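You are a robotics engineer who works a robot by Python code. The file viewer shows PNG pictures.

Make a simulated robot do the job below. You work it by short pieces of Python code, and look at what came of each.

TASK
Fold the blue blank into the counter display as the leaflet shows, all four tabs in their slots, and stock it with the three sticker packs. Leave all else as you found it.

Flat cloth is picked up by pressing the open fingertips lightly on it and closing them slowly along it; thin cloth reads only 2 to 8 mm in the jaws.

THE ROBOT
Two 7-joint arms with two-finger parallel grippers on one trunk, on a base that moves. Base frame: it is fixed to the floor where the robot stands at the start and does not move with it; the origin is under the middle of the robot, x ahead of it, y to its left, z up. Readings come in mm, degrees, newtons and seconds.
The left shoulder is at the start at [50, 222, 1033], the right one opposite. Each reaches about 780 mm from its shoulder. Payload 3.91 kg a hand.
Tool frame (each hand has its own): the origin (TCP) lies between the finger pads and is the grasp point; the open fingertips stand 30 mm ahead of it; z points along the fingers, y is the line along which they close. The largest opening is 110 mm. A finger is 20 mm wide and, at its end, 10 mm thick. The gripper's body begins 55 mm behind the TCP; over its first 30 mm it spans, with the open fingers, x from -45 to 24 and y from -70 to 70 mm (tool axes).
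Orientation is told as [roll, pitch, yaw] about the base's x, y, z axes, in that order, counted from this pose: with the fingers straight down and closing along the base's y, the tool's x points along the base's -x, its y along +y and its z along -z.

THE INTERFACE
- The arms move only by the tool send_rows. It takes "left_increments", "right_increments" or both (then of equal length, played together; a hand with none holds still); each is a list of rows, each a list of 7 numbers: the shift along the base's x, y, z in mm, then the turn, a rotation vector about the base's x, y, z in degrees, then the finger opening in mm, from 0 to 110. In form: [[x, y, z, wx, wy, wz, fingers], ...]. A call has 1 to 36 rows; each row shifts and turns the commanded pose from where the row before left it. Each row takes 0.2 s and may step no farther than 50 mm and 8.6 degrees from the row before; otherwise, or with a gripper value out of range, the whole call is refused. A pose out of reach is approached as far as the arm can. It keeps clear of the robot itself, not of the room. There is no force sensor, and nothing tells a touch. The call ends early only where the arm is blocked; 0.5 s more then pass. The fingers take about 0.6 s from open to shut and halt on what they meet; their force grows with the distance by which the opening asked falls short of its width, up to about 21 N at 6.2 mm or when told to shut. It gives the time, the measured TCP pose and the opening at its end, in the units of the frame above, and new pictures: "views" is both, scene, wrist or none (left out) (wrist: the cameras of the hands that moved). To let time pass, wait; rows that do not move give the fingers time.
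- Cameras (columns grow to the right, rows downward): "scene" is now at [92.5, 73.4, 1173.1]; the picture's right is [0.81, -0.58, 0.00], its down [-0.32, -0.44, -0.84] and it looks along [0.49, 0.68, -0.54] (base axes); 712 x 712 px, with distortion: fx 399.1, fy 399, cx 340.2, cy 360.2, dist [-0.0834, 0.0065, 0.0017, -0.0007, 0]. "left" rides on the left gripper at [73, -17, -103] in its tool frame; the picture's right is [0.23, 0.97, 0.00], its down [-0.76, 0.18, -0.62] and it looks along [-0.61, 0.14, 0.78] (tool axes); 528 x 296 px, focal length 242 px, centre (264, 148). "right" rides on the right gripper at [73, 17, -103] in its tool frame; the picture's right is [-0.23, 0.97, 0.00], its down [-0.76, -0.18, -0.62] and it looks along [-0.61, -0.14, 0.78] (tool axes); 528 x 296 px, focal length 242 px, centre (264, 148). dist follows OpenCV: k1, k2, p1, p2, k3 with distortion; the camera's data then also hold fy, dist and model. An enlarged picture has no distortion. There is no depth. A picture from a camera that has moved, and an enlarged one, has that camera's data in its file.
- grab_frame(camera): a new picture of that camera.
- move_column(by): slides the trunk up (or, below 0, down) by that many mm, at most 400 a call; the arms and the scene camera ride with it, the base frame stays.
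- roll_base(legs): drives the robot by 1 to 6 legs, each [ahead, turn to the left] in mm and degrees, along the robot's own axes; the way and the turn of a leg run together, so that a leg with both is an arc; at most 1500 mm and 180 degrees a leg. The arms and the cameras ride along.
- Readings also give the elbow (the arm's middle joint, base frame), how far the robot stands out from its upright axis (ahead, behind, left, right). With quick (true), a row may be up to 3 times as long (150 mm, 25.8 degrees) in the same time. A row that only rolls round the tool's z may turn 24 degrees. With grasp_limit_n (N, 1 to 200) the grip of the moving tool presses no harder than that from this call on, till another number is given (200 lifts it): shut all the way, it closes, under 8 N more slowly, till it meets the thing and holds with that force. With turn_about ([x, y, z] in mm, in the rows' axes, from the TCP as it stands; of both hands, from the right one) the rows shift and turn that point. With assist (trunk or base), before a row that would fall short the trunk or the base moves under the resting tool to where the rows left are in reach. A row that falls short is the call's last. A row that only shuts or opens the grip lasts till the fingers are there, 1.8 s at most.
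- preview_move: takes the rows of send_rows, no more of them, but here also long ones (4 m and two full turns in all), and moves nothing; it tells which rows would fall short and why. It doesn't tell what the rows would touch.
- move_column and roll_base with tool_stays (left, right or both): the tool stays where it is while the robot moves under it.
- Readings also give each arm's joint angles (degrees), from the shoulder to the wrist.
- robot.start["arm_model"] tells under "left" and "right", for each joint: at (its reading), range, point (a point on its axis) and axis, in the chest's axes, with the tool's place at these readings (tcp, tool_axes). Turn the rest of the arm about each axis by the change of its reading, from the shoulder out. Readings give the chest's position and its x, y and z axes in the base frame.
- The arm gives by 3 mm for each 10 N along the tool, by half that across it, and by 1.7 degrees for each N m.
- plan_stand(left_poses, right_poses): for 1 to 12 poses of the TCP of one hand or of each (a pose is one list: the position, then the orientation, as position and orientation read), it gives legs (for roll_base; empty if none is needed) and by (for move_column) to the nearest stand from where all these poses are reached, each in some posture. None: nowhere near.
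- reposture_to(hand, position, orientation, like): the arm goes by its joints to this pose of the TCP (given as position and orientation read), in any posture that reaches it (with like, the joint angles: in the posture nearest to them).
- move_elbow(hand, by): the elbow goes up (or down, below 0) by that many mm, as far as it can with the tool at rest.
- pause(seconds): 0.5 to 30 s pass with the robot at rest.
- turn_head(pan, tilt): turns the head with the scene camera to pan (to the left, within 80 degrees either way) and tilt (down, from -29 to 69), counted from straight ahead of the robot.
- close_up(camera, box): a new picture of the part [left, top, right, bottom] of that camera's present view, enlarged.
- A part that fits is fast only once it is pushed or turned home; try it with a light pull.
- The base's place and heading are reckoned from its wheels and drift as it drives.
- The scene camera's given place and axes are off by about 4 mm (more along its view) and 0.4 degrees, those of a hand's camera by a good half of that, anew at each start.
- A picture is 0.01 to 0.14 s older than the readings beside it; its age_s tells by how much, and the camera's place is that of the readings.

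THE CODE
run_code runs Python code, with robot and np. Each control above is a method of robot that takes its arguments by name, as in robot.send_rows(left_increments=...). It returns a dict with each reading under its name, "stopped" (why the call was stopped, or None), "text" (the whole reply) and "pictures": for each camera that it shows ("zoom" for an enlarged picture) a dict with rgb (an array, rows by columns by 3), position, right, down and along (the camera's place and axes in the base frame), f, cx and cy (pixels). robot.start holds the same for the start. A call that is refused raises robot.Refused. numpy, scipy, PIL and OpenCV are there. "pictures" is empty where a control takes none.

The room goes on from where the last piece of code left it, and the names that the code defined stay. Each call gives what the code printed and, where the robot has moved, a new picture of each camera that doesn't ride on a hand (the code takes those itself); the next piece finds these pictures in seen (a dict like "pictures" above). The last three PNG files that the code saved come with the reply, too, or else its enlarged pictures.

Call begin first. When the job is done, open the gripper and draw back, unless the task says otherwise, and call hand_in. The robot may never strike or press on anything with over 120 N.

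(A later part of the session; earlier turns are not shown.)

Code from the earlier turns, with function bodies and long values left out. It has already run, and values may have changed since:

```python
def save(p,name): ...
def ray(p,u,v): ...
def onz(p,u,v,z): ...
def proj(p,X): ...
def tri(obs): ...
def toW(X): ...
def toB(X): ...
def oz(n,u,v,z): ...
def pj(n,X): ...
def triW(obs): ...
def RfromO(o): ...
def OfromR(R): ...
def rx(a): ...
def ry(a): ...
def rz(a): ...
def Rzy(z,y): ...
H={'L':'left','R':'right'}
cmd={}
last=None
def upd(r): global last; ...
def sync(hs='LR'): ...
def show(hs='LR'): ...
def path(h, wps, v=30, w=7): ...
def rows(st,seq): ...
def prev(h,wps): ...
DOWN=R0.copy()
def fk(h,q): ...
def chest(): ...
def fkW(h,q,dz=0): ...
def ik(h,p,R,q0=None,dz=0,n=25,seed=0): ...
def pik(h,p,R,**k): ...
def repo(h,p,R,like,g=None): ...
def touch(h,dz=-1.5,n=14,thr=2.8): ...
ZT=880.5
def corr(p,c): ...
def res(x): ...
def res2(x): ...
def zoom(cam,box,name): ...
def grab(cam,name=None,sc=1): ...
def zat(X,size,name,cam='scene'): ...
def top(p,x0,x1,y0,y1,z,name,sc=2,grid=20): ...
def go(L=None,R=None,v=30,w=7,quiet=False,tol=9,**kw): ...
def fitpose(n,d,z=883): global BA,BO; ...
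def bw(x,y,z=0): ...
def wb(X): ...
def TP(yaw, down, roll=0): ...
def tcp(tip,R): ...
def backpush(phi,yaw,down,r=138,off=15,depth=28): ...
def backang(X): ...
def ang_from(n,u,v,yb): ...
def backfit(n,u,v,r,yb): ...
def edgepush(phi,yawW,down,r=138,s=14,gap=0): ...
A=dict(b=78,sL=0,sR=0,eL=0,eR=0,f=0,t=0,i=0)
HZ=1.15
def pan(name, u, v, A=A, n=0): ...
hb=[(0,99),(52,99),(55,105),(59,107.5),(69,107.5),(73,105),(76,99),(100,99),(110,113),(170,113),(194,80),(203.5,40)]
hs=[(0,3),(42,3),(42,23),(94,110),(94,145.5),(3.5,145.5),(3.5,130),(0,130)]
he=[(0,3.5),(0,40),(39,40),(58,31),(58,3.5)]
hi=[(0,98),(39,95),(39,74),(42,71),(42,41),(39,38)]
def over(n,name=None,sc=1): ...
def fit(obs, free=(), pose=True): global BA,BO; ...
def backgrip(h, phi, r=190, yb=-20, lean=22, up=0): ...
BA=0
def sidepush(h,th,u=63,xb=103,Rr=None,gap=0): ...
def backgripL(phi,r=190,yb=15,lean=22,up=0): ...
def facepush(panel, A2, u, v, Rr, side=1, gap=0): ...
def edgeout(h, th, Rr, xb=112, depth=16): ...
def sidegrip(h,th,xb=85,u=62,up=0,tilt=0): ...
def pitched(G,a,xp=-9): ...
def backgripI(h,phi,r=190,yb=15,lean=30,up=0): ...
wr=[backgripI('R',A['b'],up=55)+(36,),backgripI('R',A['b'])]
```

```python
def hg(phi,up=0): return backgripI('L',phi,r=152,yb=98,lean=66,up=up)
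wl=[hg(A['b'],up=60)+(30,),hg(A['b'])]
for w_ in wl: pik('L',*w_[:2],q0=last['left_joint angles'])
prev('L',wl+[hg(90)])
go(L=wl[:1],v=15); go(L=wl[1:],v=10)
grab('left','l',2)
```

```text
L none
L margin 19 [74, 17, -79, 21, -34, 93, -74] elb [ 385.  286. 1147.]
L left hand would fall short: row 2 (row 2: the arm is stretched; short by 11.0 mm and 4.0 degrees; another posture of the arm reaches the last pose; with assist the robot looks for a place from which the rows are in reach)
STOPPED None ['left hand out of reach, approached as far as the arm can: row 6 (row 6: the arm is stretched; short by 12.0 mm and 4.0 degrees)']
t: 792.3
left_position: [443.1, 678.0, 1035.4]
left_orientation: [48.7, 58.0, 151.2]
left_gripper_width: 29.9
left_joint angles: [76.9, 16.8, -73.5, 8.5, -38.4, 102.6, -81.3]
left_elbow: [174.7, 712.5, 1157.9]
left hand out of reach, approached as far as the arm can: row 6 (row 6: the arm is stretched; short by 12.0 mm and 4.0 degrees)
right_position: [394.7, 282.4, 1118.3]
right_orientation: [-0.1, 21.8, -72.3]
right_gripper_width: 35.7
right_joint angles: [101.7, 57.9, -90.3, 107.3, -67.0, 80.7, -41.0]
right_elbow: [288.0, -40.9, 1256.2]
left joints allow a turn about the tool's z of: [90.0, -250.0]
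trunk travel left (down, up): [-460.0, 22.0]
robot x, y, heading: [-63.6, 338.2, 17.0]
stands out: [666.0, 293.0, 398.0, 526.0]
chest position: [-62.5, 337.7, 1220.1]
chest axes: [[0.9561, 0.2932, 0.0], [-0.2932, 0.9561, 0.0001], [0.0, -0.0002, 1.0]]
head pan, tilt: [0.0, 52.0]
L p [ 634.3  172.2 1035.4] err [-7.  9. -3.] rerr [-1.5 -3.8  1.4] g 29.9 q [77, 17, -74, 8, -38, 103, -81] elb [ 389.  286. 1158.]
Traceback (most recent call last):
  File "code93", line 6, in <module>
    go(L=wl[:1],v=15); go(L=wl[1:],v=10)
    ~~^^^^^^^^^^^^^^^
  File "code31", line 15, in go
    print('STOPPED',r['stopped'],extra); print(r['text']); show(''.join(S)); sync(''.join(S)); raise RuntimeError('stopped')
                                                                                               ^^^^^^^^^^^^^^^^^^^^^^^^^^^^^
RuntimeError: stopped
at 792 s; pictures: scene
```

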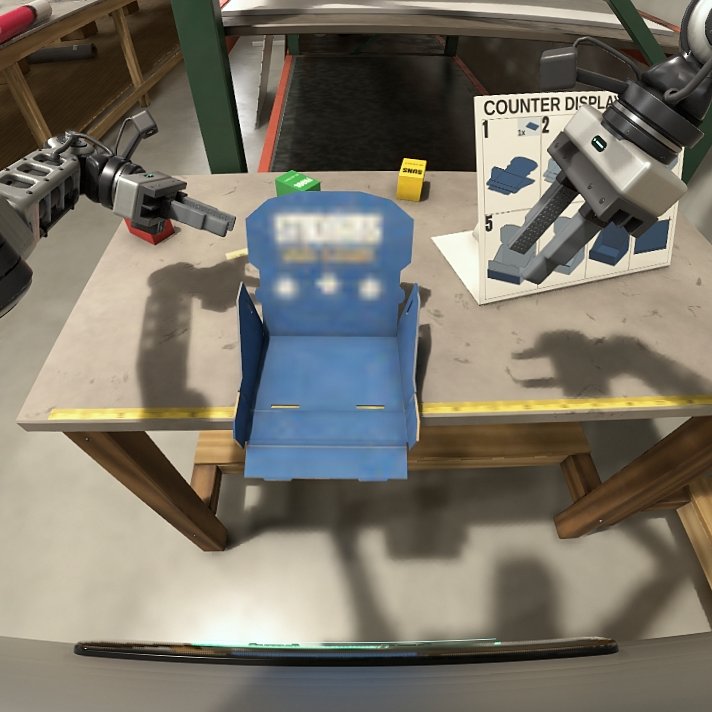

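```python
_go=go
def go(L=None,R=None,v=30,w=7,**kw):
    for h,x in (('L',L),('R',R)):
        if x:
            seq=path(h,x,60,14)
            if len(seq)<=36:
                t=robot.preview_move(**{H[h]+'_increments':rows(cmd[h],seq)})['text']
                if 'every row is in reach' not in t: print(h,t); raise RuntimeError('preview')
    return _go(L,R,v,w,**kw)
def hg(phi,up=0): return backgripI('L',phi,r=143,yb=98,lean=78,up=up)
wl=[hg(A['b'],up=58)+(30,),hg(A['b'])]
go(L=wl[:1],v=15); go(L=wl[1:],v=10)
grab('left','l',2)
```

```text
L p [ 630.8  163.5 1019. ] err [-0.8 -1.8 -0.4] rerr [ 0.5  0.4 -0.1] g 29.9 q [72, 18, -75, 10, -27, 101, -80] elb [ 382.  290. 1136.]
L p [ 624.1  108.  1007.7] err [-0.9 -0.6 -1. ] rerr [ 0.5  0.3 -0.3] g 29.9 q [68, 22, -72, 31, -29, 86, -74] elb [ 370.  314. 1114.]
at 795 s; pictures: scene, l.png
```

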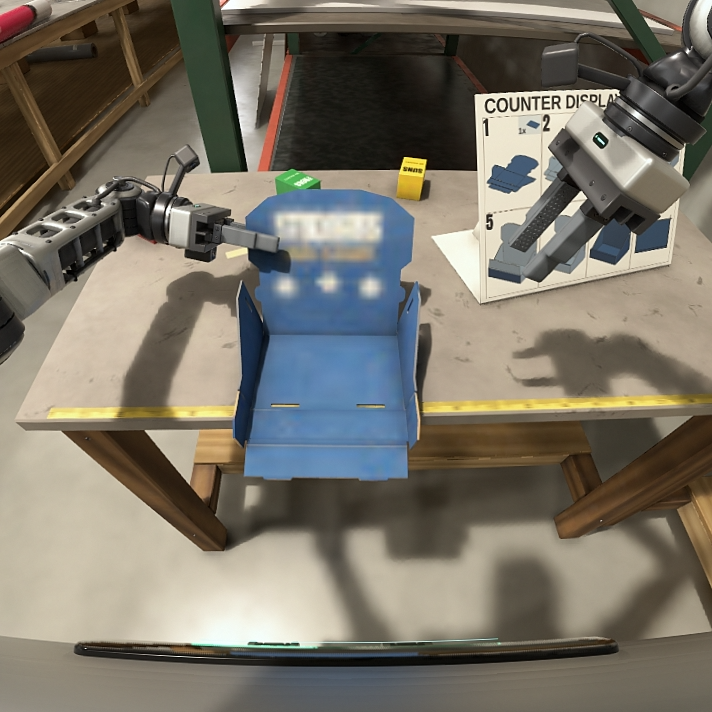

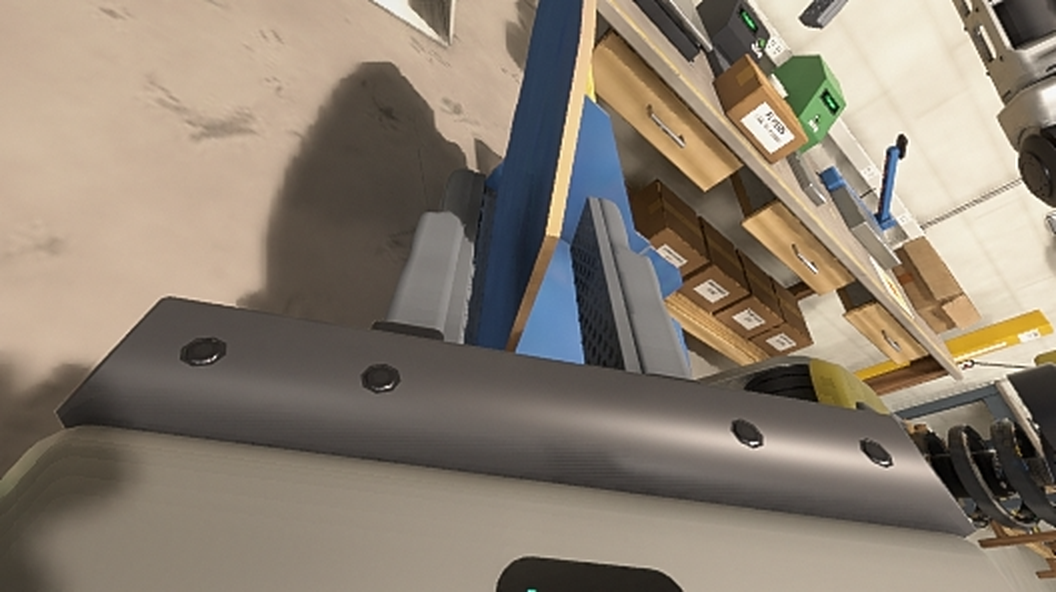

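```python
go(L=[(None,None,12)]);go(L=[(None,None,0)]);go(L=[(None,None,0)])
go(L=[hg(a) for a in (70,77,84,90.3)],v=5,w=2.5)
go(L=[(cmd['L'][0]+[0,0,-1],)],v=2)
go(R=[(bw(100,-200,130),TP(85,40),0),sidepush('R',76,u=64,gap=25),sidepush('R',78,u=64,gap=2)],v=20)
upd(robot.pause(seconds=0.5)); show()
zat([540,15,960],380,'z1'); zoom('right',[230,40,330,116],'r')
```

```text
L p [ 624.1  108.1 1007.7] err [-0.9 -0.6 -1. ] rerr [ 0.5  0.3 -0.3] g 11.9 q [68, 22, -72, 31, -29, 86, -74] elb [ 370.  314. 1114.]
L p [ 624.2  108.1 1007.6] err [-0.8 -0.6 -1.1] rerr [ 0.5  0.3 -0.2] g 2.7 q [68, 22, -72, 31, -29, 86, -74] elb [ 370.  314. 1114.]
L p [ 624.2  108.1 1007.6] err [-0.8 -0.6 -1.1] rerr [ 0.5  0.3 -0.2] g 2.7 q [68, 22, -72, 31, -29, 86, -74] elb [ 370.  314. 1114.]
L p [ 558.4  108.5 1024.4] err [-0.3 -1.3 -0.2] rerr [0.5 0.5 0.4] g 2.7 q [57, 44, -66, 75, -34, 62, -89] elb [ 299.  415. 1101.]
L p [ 558.8  109.2 1023. ] err [ 0.1 -0.6 -0.6] rerr [0.5 0.2 0.3] g 2.7 q [57, 44, -66, 75, -34, 62, -90] elb [ 299.  415. 1101.]
R p [ 530.5 -139.5  947.6] err [-0.  -2.9 -1. ] rerr [ 0.1 -0.2 -0.2] g 0.2 q [59, 53, -82, 87, -36, 43, -89] elb [ 266. -450. 1118.]
L p [ 559.   109.2 1023. ] err [ 0.3 -0.7 -0.6] rerr [0.4 0.1 0.3] g 2.7 q [57, 44, -66, 75, -34, 62, -90] elb [ 299.  415. 1101.]
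R p [ 530.8 -139.4  947.5] err [ 0.2 -2.8 -1.1] rerr [-0.  -0.2  0. ] g 0.2 q [59, 52, -82, 86, -36, 43, -89] elb [ 266. -447. 1119.]
at 804 s; pictures: scene, z1.png, r.png
```

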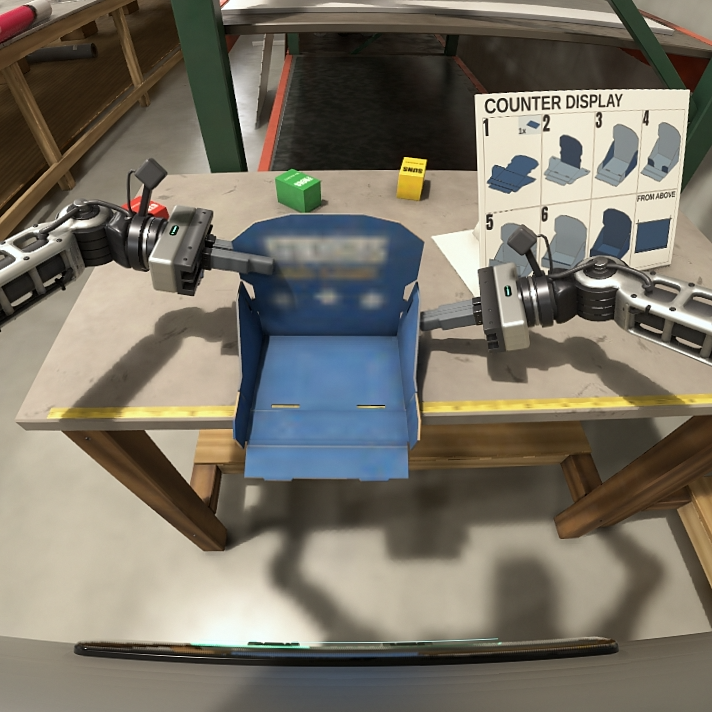

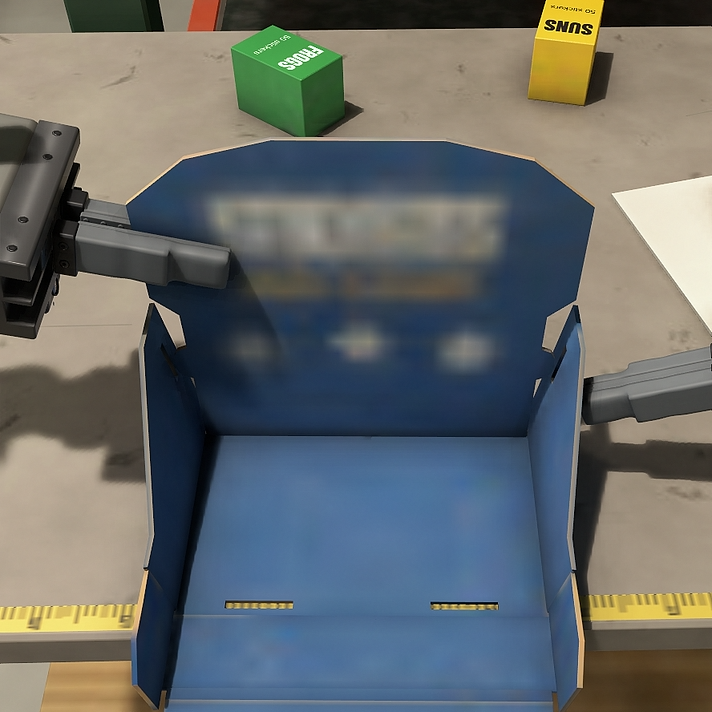

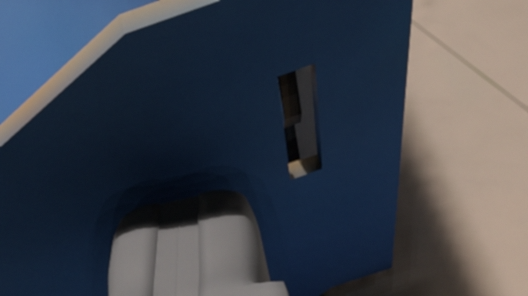

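```python
fit([('z1','fl',7.3,55.7,259,605),('z1','fl',7.3,-55.7,465,606),('z1','b',170,113,128,207),('z1','b',170,-113,594,208),('z1','sL',94,145.5,154,304),('z1','sR',94,145.5,574,305)],['b','sL','sR'])
cmd['R'][0]=cmd['R'][0]+[0,-1.5,0]
if abs(A['b']-90.2)>0.5:
    go(L=[(cmd['L'][0]+[(A['b']-90.2)*2.5,0,0],)],v=1.5)
go(R=[sidepush('R',83,u=64)],v=2)
zoom('right',[230,40,330,116],'r0')
go(R=[sidepush('R',86,u=64)],v=1.5)
zoom('right',[230,40,330,116],'r');zat(bw(130,-107,64),90,'z1')
```

```text
BO [426.7  13.5 880.5] BA -0.91 {'b': 90.7, 'sL': 79.3, 'sR': 80.1, 'eL': 0, 'eR': 0, 'f': 0, 't': 0, 'i': 0} res [ 0.5 -0.3 -0.  -0.2 -1.4 -0.5  1.  -0.1  0.   0.2 -0.1  0.5]
R p [ 528.7 -128.5  949.9] err [-1.3  1.  -0.1] rerr [-0.  -0.2 -0. ] g 0.2 q [61, 52, -84, 87, -36, 42, -89] elb [ 270. -445. 1125.]
R p [ 530.4 -125.7  950.4] err [0.3 0.5 0. ] rerr [-0.  -0.2 -0. ] g 0.2 q [61, 52, -84, 88, -36, 41, -89] elb [ 276. -448. 1122.]
at 806 s; pictures: scene, r0.png, r.png, z1.png
```

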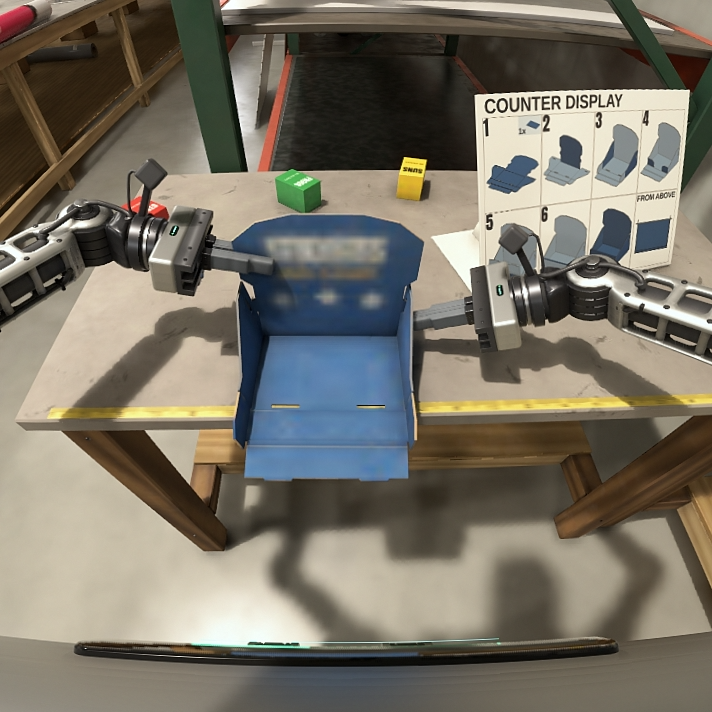

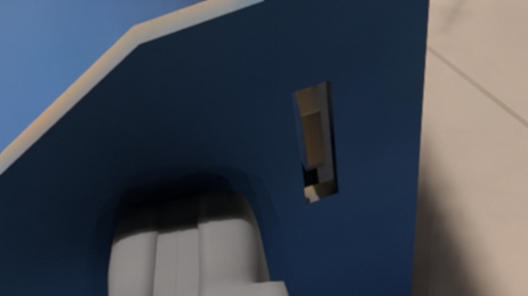

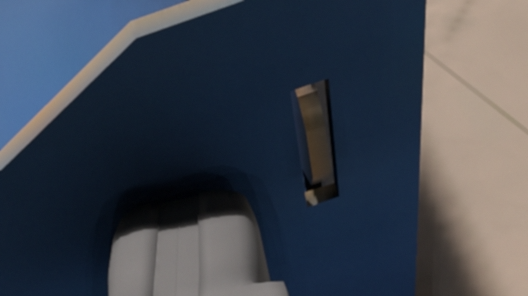

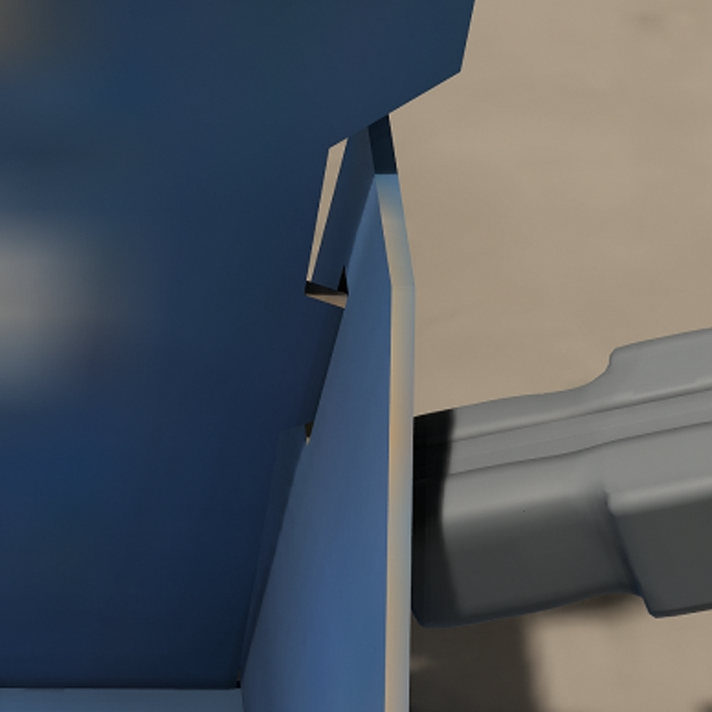

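```python
go(R=[sidepush('R',90.3,u=64)],v=1.5)
zoom('right',[230,40,330,116],'r0')
go(L=[(None,None,24)])
go(L=[hg(90.3,up=62)],v=12)
go(L=[(cmd['L'][0]+[-15,20,-20],None,0),sidepush('L',76,u=64,gap=25),sidepush('L',78,u=64,gap=2)],v=15)
go(L=[sidepush('L',83,u=64)],v=2)
zoom('left',[190,40,290,116],'l0'); zat([540,15,960],380,'z1')
```

```text
R p [ 530.4 -121.6  950.7] err [ 0.2 -0.2  0.1] rerr [-0.  -0.2 -0.1] g 0.2 q [61, 51, -84, 88, -36, 41, -88] elb [ 274. -444. 1124.]
L p [ 558.4  108.2 1024.1] err [-0.3 -1.6  0.5] rerr [0.7 0.2 0.2] g 23.6 q [57, 44, -66, 75, -34, 62, -90] elb [ 299.  415. 1101.]
L p [ 559.4  168.5 1035.9] err [ 0.7 -1.6 -1.6] rerr [ 0.6  0.1 -0. ] g 23.6 q [58, 49, -64, 72, -31, 70, -92] elb [ 287.  434. 1118.]
L p [534.  160.9 948.2] err [-0.7  0.2 -0.4] rerr [0.2 0.2 0.1] g 0.2 q [52, 53, -69, 83, -42, 52, -88] elb [ 259.  449. 1105.]
L p [535.  154.4 949.9] err [ 0.4  1.2 -0.1] rerr [ 0.2  0.2 -0. ] g 0.2 q [52, 53, -70, 84, -43, 51, -87] elb [ 262.  446. 1104.]
at 813 s; pictures: scene, r0.png, l0.png, z1.png
```

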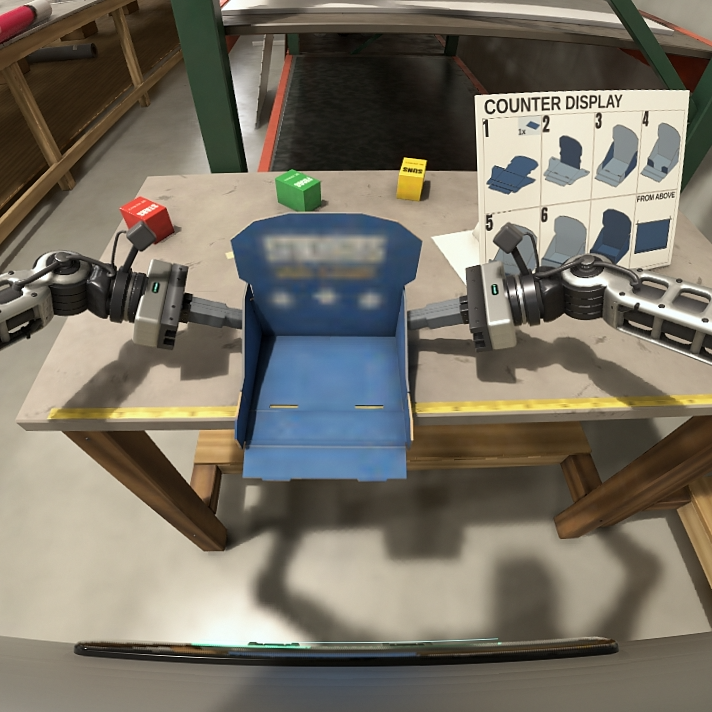

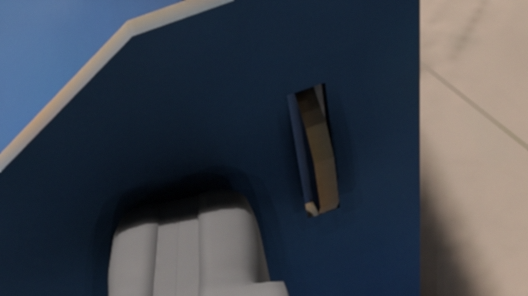

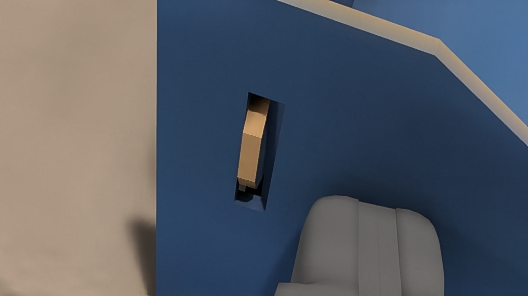

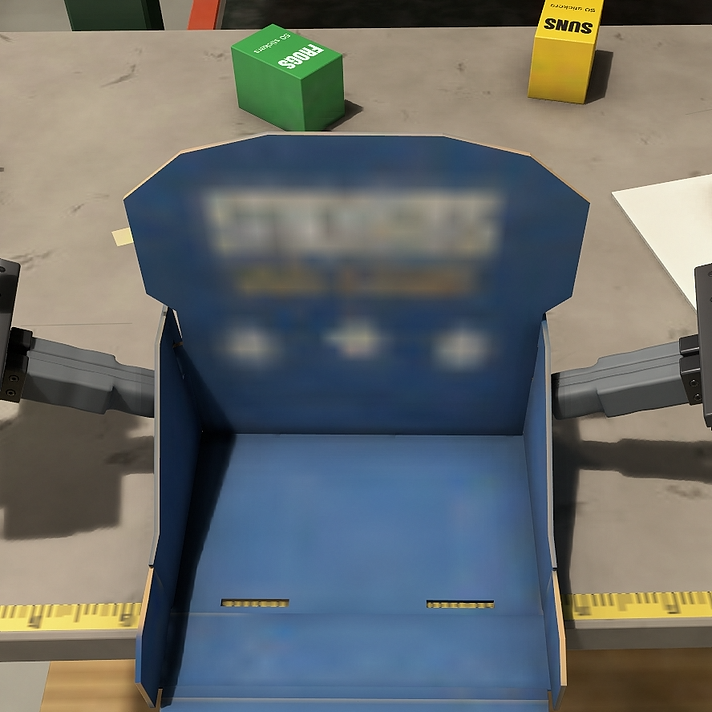

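```python
go(L=[sidepush('L',87,u=64)],v=1.5)
go(L=[sidepush('L',90.5,u=64)],v=1.5)
upd(robot.pause(seconds=2)); show()
zoom('left',[190,40,290,116],'l0')
go(L=[sidepush('L',90,u=64,gap=14)],R=[sidepush('R',90,u=64,gap=14)],v=2)
upd(robot.pause(seconds=5))
zoom('left',[190,40,290,116],'l'); zat([540,15,960],300,'z1')
```

```text
L p [534.9 149.1 950.5] err [0.4 0.3 0. ] rerr [0.2 0.2 0.1] g 0.2 q [52, 52, -70, 84, -43, 51, -86] elb [ 266.  446. 1104.]
L p [534.5 146.3 950. ] err [ 0.1  1.5 -0.6] rerr [0.4 0.2 0.3] g 0.2 q [52, 52, -70, 84, -44, 50, -86] elb [ 262.  441. 1103.]
L p [534.5 146.1 950.1] err [ 0.   1.3 -0.5] rerr [0.4 0.2 0.3] g 0.2 q [52, 52, -70, 84, -44, 50, -86] elb [ 262.  441. 1103.]
R p [ 530.4 -122.3  950. ] err [ 0.2 -0.9 -0.6] rerr [-0.2 -0.2 -0.3] g 0.2 q [61, 51, -84, 88, -36, 41, -88] elb [ 275. -442. 1125.]
L p [535.4 158.1 950.2] err [ 0.8 -1.3 -0.4] rerr [ 0.3  0.2 -0. ] g 0.2 q [52, 53, -69, 83, -43, 52, -87] elb [ 262.  446. 1107.]
R p [ 530.5 -134.5  950.7] err [0.6 1.3 0.1] rerr [-0.1 -0.2 -0.2] g 0.2 q [60, 53, -83, 87, -35, 42, -90] elb [ 271. -448. 1122.]
at 824 s; pictures: scene, l0.png, l.png, z1.png
```

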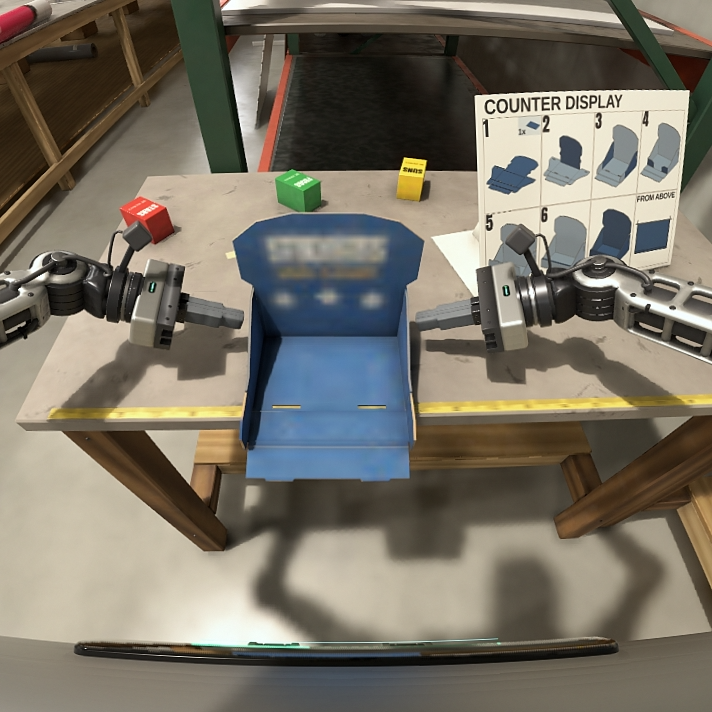

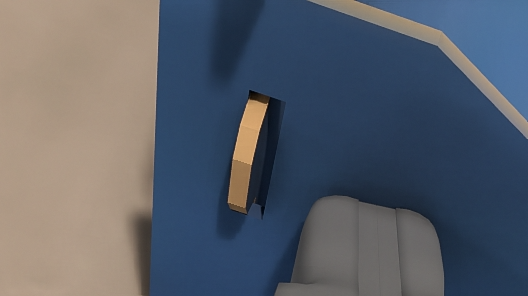

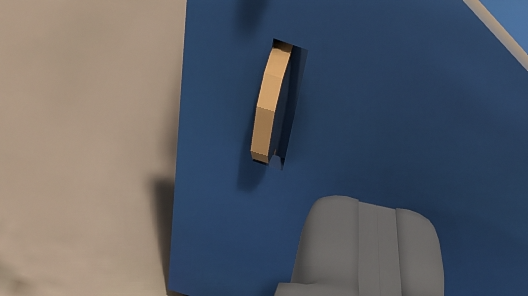

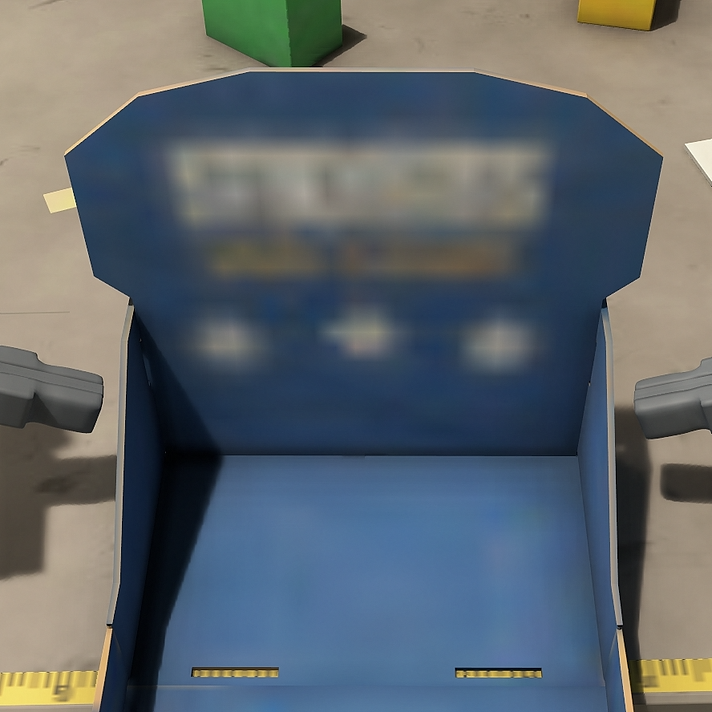

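```python
A.update(b=89,sL=90,sR=90)
fit([('z1','fl',7.3,55.7,235,672),('z1','fl',7.3,-55.7,498,673),('z1','b',170,113,65,156),('z1','b',170,-113,663,157),('z1','sL',42,3,113,625),('z1','sR',42,3,616,625)],['b','sL','sR'])
from matplotlib.path import Path as MP
```

```text
BO [427.2  12.7 880.5] BA -0.69 {'b': 89.7, 'sL': 90.6, 'sR': 90.4, 'eL': 0, 'eR': 0, 'f': 0, 't': 0, 'i': 0} res [ 0.2 -0.6  0.1 -0.7 -0.6 -0.1  0.4 -0.1 -0.   0.4  0.   1. ]
Traceback (most recent call last):
  File "code99", line 4, in <module>
    from matplotlib.path import Path as MP
ModuleNotFoundError: No module named 'matplotlib'
at 824 s; pictures: none, as the robot has not moved
```

```python
def boxpts(x0,x1,y0,y1,z0,z1,st=1.5,rr=0):
    g=[np.linspace(a,b,max(2,int((b-a)/st)+1)) for a,b in((x0,x1),(y0,y1),(z0,z1))]
    G=np.stack(np.meshgrid(*g,indexing='ij'),-1).reshape(-1,3); lo=np.array([x0,y0,z0]);hi=np.array([x1,y1,z1])
    G=G[((G==lo)|(G==hi)).any(1)]
    if rr:
        c=np.clip(G,lo+rr,hi-rr); d=G-c; G=c+rr*d/np.linalg.norm(d,axis=1,keepdims=True)
    return G
F1=np.vstack([boxpts(-10,10,0,10,3,30,1.2,1.8),boxpts(-10,10,0,14.5,-55,3,1.8,1.5)])
BODY=np.vstack([boxpts(-24,24,-70,70,-110,-55,5),boxpts(-45,-24,-28,28,-110,-60,5),boxpts(-42,42,-42,42,-230,-110,8)])
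def handpts(h,p,R,g,part='fb'):
    L_=[]
    if 'f' in part or '+' in part: L_.append(F1+[0,g/2,0])
    if 'f' in part or '-' in part: L_.append(F1*[1,-1,1]-[0,g/2,0])
    if 'b' in part: L_+= [BODY,boxpts(56,90,-17,17,-120,-86,5)+[0,-17 if h=='L' else 17,0]]
    return np.vstack(L_)@R.T+p
POLY={'b':hb+[(u,-v) for u,v in hb[::-1]],'sL':hs,'sR':hs,'eL':he,'eR':he,'f':[(0,102),(43,102),(43,-102),(0,-102)],'t':[(0,98),(7.3,98),(7.3,-98),(0,-98)],'i':hi+[(u,-v) for u,v in hi[::-1]],'fl':[(0,101),(130,101),(130,-101),(0,-101)]}
def inpoly(poly,uv):
    P_=np.array(poly,float); ins=np.zeros(len(uv),bool); x,y=uv.T
    for (x0,y0),(x1,y1) in zip(P_,np.roll(P_,-1,0)):
        if y0!=y1: ins^=((y0>y)!=(y1>y))&(x<(x1-x0)*(y-y0)/(y1-y0)+x0)
    return ins
def pframe(k,A2):
    o=bw(*pan(k,0,0,A2)); return o,np.stack([bw(*pan(k,1,0,A2))-o,bw(*pan(k,0,1,A2))-o,bw(*pan(k,0,0,A2,1))-o],1)
def pdist(k,A2,X):
    o,B=pframe(k,A2); Q=(X-o)@B; P_=np.array(POLY[k],float); d=np.full(len(Q),1e9)
    for a,b in zip(P_,np.roll(P_,-1,0)):
        t=np.clip((Q[:,:2]-a)@(b-a)/((b-a)@(b-a)),0,1); d=np.minimum(d,np.linalg.norm(Q[:,:2]-a-t[:,None]*(b-a),axis=1))
    d[inpoly(POLY[k],Q[:,:2])]=0
    return np.hypot(d,Q[:,2])-HZ
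def clear(h,p,R,g,A2=None,part='fb',lim=8):
    X=handpts(h,p,R,g,part); A2=A2 or A; o={k:round(float(pdist(k,A2,X).min()),1) for k in POLY}
    o['table']=round(float(np.hypot(np.maximum(418-X[:,0],0),np.maximum(X[:,2]-ZT,0)).min()),1)
    return {k:v for k,v in o.items() if v<lim}
def contact(h,k,A2,u,v,R,side=-1,gap=0,g=0,part='f',tipoff=0):
    # finger tip centre is put at (u,v) of panel k, then moved along the normal till the finger just touches
    o,B=pframe(k,A2); p=tcp(o+B@[u,v,side*12],R)-tipoff*R[:,1]
    Q=(handpts(h,p,R,g,part)-o)@B; ins=inpoly(POLY[k],Q[:,:2]); m=(side*Q[ins,2]).min()
    return (p+side*B[:,2]*(HZ+gap-m),R,g)
go(L=[(cmd['L'][0]+[-20,50,30],)],R=[(cmd['R'][0]+[-10,-40,50],),([520,-160,1130],TP(90,60),30)],v=20)
wr=[backgripI('R',A['b'],yb=20,lean=25,up=58)+(30,),backgripI('R',A['b'],yb=20,lean=25)]
go(R=wr[:1],v=20); go(R=wr[1:],v=10)
go(R=[(None,None,12)]);go(R=[(None,None,0)]);go(R=[(None,None,0)])
go(R=[(cmd['R'][0]+[0.5,0,-2.5],)],v=2)
zat([480,15,930],340,'z1')
```

```text
L p [515.5 208.6 979.8] err [ 0.8 -0.8 -0.8] rerr [ 0.3  0.2 -0. ] g 0.2 q [51, 62, -66, 88, -40, 57, -88] elb [ 230.  474. 1126.]
R p [ 518.3 -160.3 1130.5] err [-1.7 -0.3  0.5] rerr [ 0.2 -0.3 -0.2] g 30.0 q [99, 51, -88, 95, -62, 77, -47] elb [ 300. -441. 1249.]
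R p [ 557.9  -32.5 1123.6] err [-0.4  1.  -0.6] rerr [-0.2  0.2  0. ] g 30.0 q [100, 25, -90, 79, -67, 76, -36] elb [ 373. -330. 1266.]
R p [ 557.7   -9.3 1070.3] err [-0.6 -0.4 -1.3] rerr [-0.1  0.2  0. ] g 30.0 q [95, 22, -92, 79, -71, 70, -35] elb [ 380. -318. 1243.]
R p [ 557.8   -9.4 1070.3] err [-0.5 -0.5 -1.3] rerr [ 0.   0.1 -0. ] g 12.1 q [95, 22, -92, 79, -71, 70, -35] elb [ 380. -318. 1243.]
R p [ 557.7   -9.3 1070.3] err [-0.6 -0.4 -1.3] rerr [-0.1  0.1  0.1] g 2.5 q [95, 22, -92, 79, -71, 70, -36] elb [ 381. -316. 1241.]
R p [ 557.7   -9.4 1070.3] err [-0.6 -0.5 -1.3] rerr [-0.1  0.1  0.1] g 2.5 q [95, 22, -92, 79, -71, 70, -36] elb [ 381. -316. 1241.]
R p [ 557.6   -9.4 1070.1] err [-1.2 -0.5  1. ] rerr [-0.1  0.1  0.1] g 2.5 q [94, 22, -92, 79, -71, 70, -36] elb [ 381. -316. 1241.]
at 832 s; pictures: scene, z1.png
```

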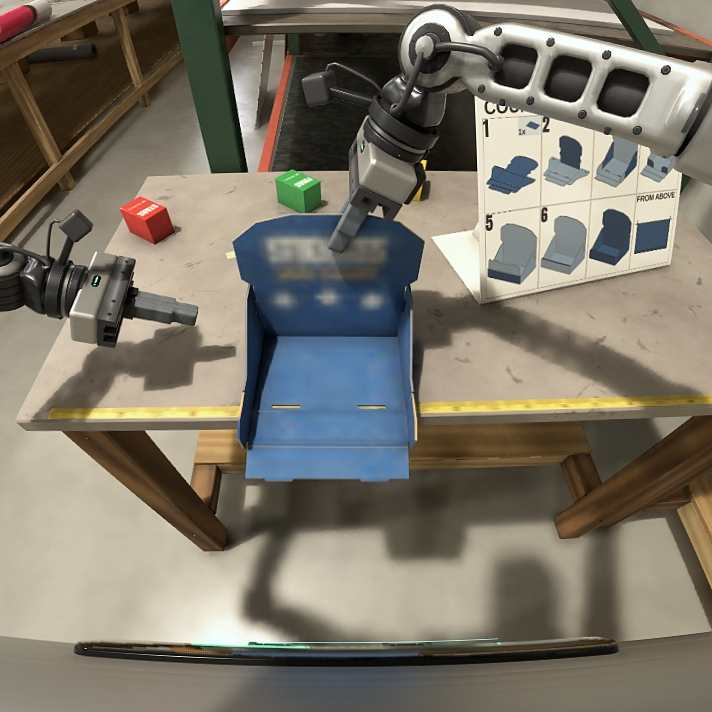

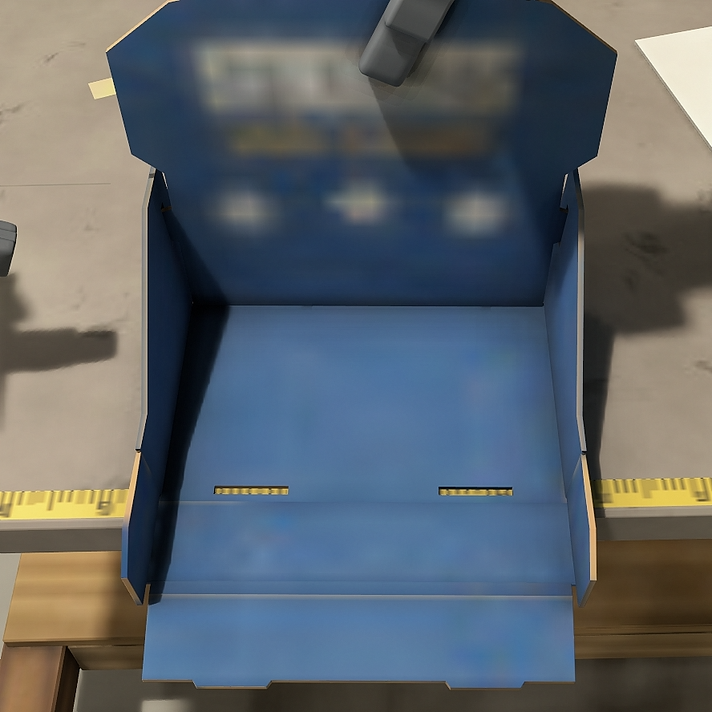

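```python
fit([('z1','fl',7.3,55.7,251,490),('z1','fl',7.3,-55.7,475,491),('z1','b',170,113,107,52),('z1','b',170,-113,617,53),('z1','sL',42,3,141,451),('z1','sR',42,3,578,452)],['b','sL','sR'])
Re=rz(BA)@ry(-10)@DOWN
def earp(k,a,gap=0,u=40,v=15): return contact('L',k,dict(A,**{k:a}),u,v,Re,gap=gap)
wl=[earp('eL',a) for a in (5,20,35,50,65,80,95,105,113)]
for a,w_ in zip((5,20,35,50,65,80,95,105,113),wl): print(a,wb(w_[0]),clear('L',*w_,dict(A,eL=a)))
st=earp('eL',0,gap=8)
go(L=[(cmd['L'][0]+[-60,-20,40],TP(-110,60)),(st[0]+[0,15,60],Re,0),st],v=20)
go(L=wl[:5],v=6)
zat([430,60,910],240,'z1'); grab('left','l',2)
```

```text
BO [426.9  12.9 880.5] BA -0.84 {'b': 89.9, 'sL': 86.7, 'sR': 89.1, 'eL': 0, 'eR': 0, 'f': 0, 't': 0, 'i': 0} res [ 0.3 -0.3  0.2 -0.2 -0.7 -0.3  0.2  0.   0.   0.   0.   0.6]
5 [-43.2 111.1  45.1] {'eL': -0.0}
20 [-44.4 100.8  45.7] {'eL': 0.0}
35 [-43.1  90.6  46.3] {'eL': 0.0}
50 [-38.8  80.4  46.9] {'eL': 0.0}
65 [-31.3  71.4  47.4] {'eL': 0.0}
80 [-21.   64.6  47.8] {'eL': 0.0}
95 [-10.   61.1  48. ] {'eL': -0.0}
105 [-3.9 60.1 48.1] {'eL': 0.0}
113 [ 1.3 60.  48.1] {'eL': 0.0}
L p [385.4 135.2 924.3] err [-1.1 -0.8 -0.7] rerr [ 0.2 -0.5  0.5] g 0.2 q [71, 46, -94, 130, -122, 85, -93] elb [ 315.  421. 1140.]
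L p [396.9  83.4 928. ] err [ 0.3 -1.3  0.1] rerr [ 0.2 -0.5  0.5] g 0.2 q [71, 34, -92, 124, -121, 88, -89] elb [ 347.  370. 1131.]
at 840 s; pictures: scene, z1.png, l.png
```

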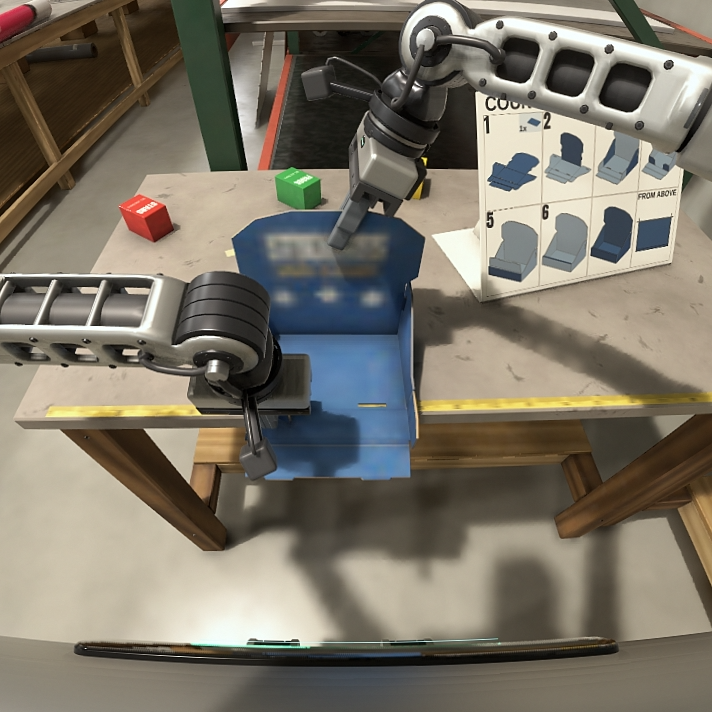

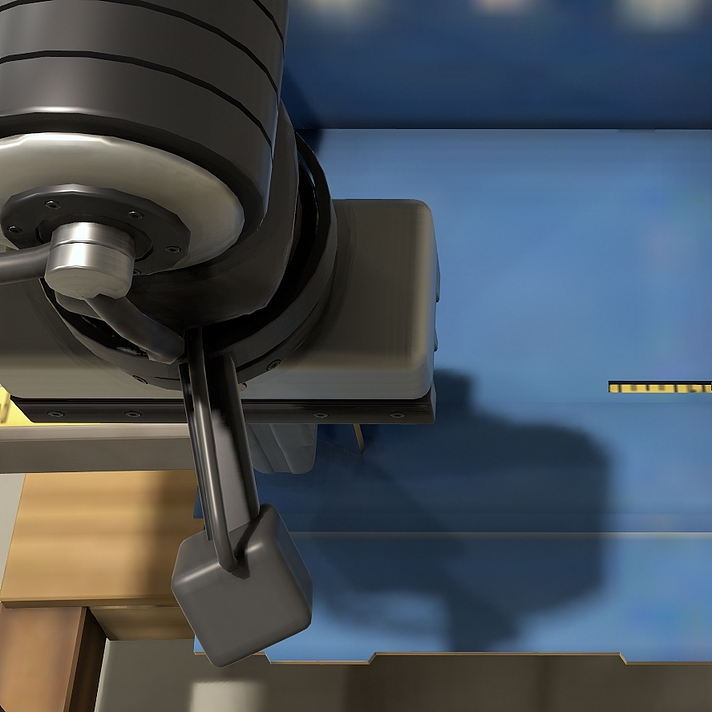

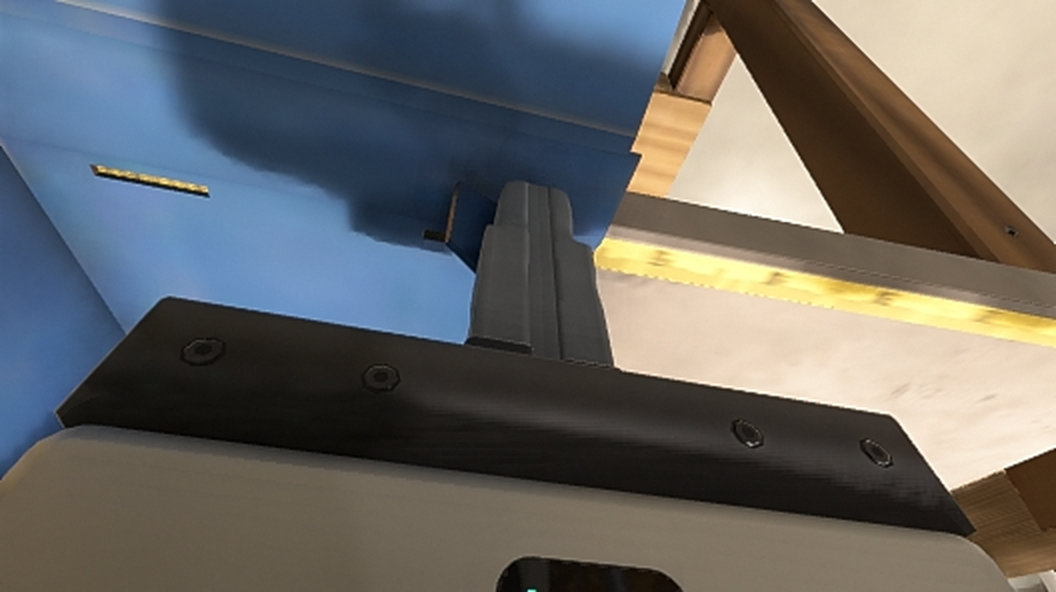

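```python
wl2=[(w_[0]-[0,0,d],w_[1],0) for w_,d in zip(wl[5:],(1,2.5,3.5,4.5))]
go(L=wl2,v=5)
robot.pause(seconds=12)
grab('left','l0',2)
b=earp('eL',70); go(L=[(earp('eL',95)[0]-[0,0,4.5],),(b[0]-[0,0,4.5],)],v=5)
go(L=[(cmd['L'][0]+[0,0,50],),(cmd['L'][0]+[0,110,70],)],v=20)
zat([470,15,920],300,'z1')
```

```text
L p [428.4  69.7 923.7] err [-0.6 -3.2 -0.4] rerr [ 0.2 -0.5  0.5] g 0.2 q [72, 31, -92, 116, -119, 87, -94] elb [ 359.  358. 1130.]
L p [399.4  81.4 922.4] err [-0.4 -0.8 -1.2] rerr [ 0.2 -0.6  0.5] g 0.2 q [71, 34, -93, 123, -121, 88, -89] elb [ 347.  371. 1131.]
L p [398.8 191.9 993. ] err [-1.  -0.3 -0.6] rerr [ 0.1 -0.6  0.3] g 0.2 q [77, 59, -84, 134, -109, 88, -105] elb [ 273.  464. 1178.]
at 858 s; pictures: scene, l0.png, z1.png
```

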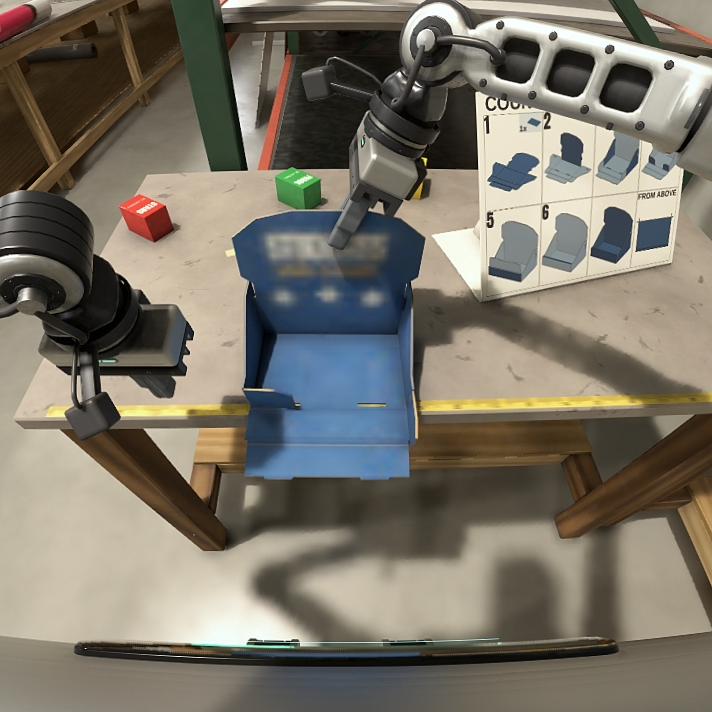

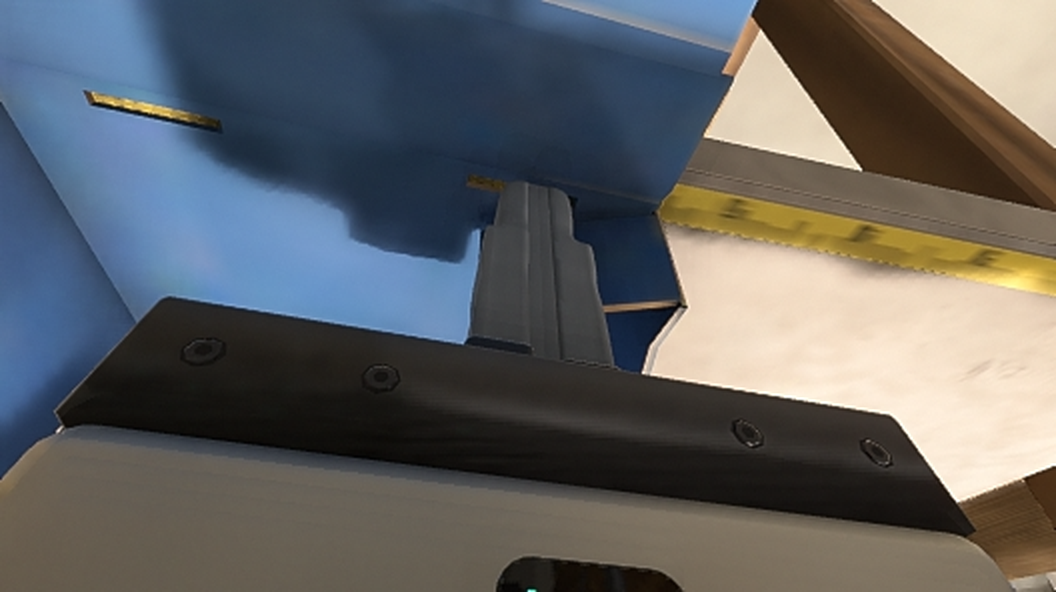

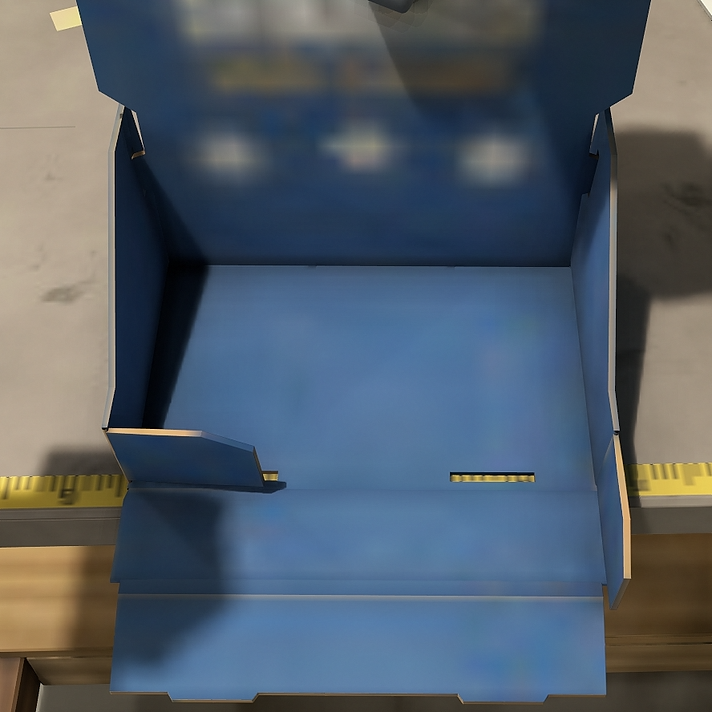

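```python
A['eL']=87
fit([('z1','fl',7.3,-55.7,493,477),('z1','sL',42,3,111,429),('z1','sR',42,3,613,430),('z1','eL',39,40,201,431),('z1','eL',58,31,253,446),('z1','b',110,113,99,91),('z1','b',110,-113,633,93)],['sL','sR','eL'],pose=False)
wl=[earp('eR',a) for a in (5,20,35,50,65,80,95,105,113)]
st=earp('eR',0,gap=8)
go(L=[(st[0]+[-5,-5,65],Re,0),st],v=22)
go(L=wl[:5],v=6)
wl2=[(w_[0]-[0,0,d],w_[1],0) for w_,d in zip(wl[5:],(1,2,2.5,3))]
go(L=wl2,v=5)
robot.pause(seconds=12)
grab('left','l0',2)
b=earp('eR',70); go(L=[(earp('eR',95)[0]-[0,0,3],),(b[0]-[0,0,3],)],v=5)
go(L=[(cmd['L'][0]+[0,0,55],),(bw(-30,190,110),)],v=25)
zat([470,15,920],300,'z1')
```

```text
BO [426.9  12.9 880.5] BA -0.84 {'b': 89.9, 'sL': 86.8, 'sR': 87.5, 'eL': 87.5, 'eR': 0, 'f': 0, 't': 0, 'i': 0} res [-0.2 -0.1 -0.6  0.8 -0.   1.5  0.7  0.6 -0.2 -0.4  0.2  1.3 -0.6  1.2]
L p [ 380.7 -109.   924.6] err [-2.2 -0.7 -0.7] rerr [ 0.2 -0.6  0.3] g 0.2 q [74, -5, -95, 96, -117, 90, -79] elb [ 387.  175. 1128.]
L p [394.6 -59.1 927.5] err [ 0.1 -1.4 -0. ] rerr [ 0.1 -0.6  0.3] g 0.2 q [75, 5, -95, 104, -116, 89, -80] elb [ 387.  225. 1135.]
L p [426.9 -49.  924.8] err [-0.4 -2.3 -0.2] rerr [ 0.2 -0.6  0.3] g 0.2 q [76, 8, -95, 100, -116, 87, -86] elb [ 392.  238. 1139.]
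L p [396.5 -56.3 923.7] err [-1.2 -1.1 -0.9] rerr [ 0.2 -0.7  0.3] g 0.2 q [75, 6, -96, 103, -116, 89, -81] elb [ 389.  230. 1134.]
L p [401.1 201.5 992.2] err [ 1.4 -1.8  1.7] rerr [ 0.1 -0.7  0.3] g 0.2 q [80, 61, -87, 134, -108, 86, -107] elb [ 261.  471. 1186.]
at 884 s; pictures: scene, l0.png, z1.png
```

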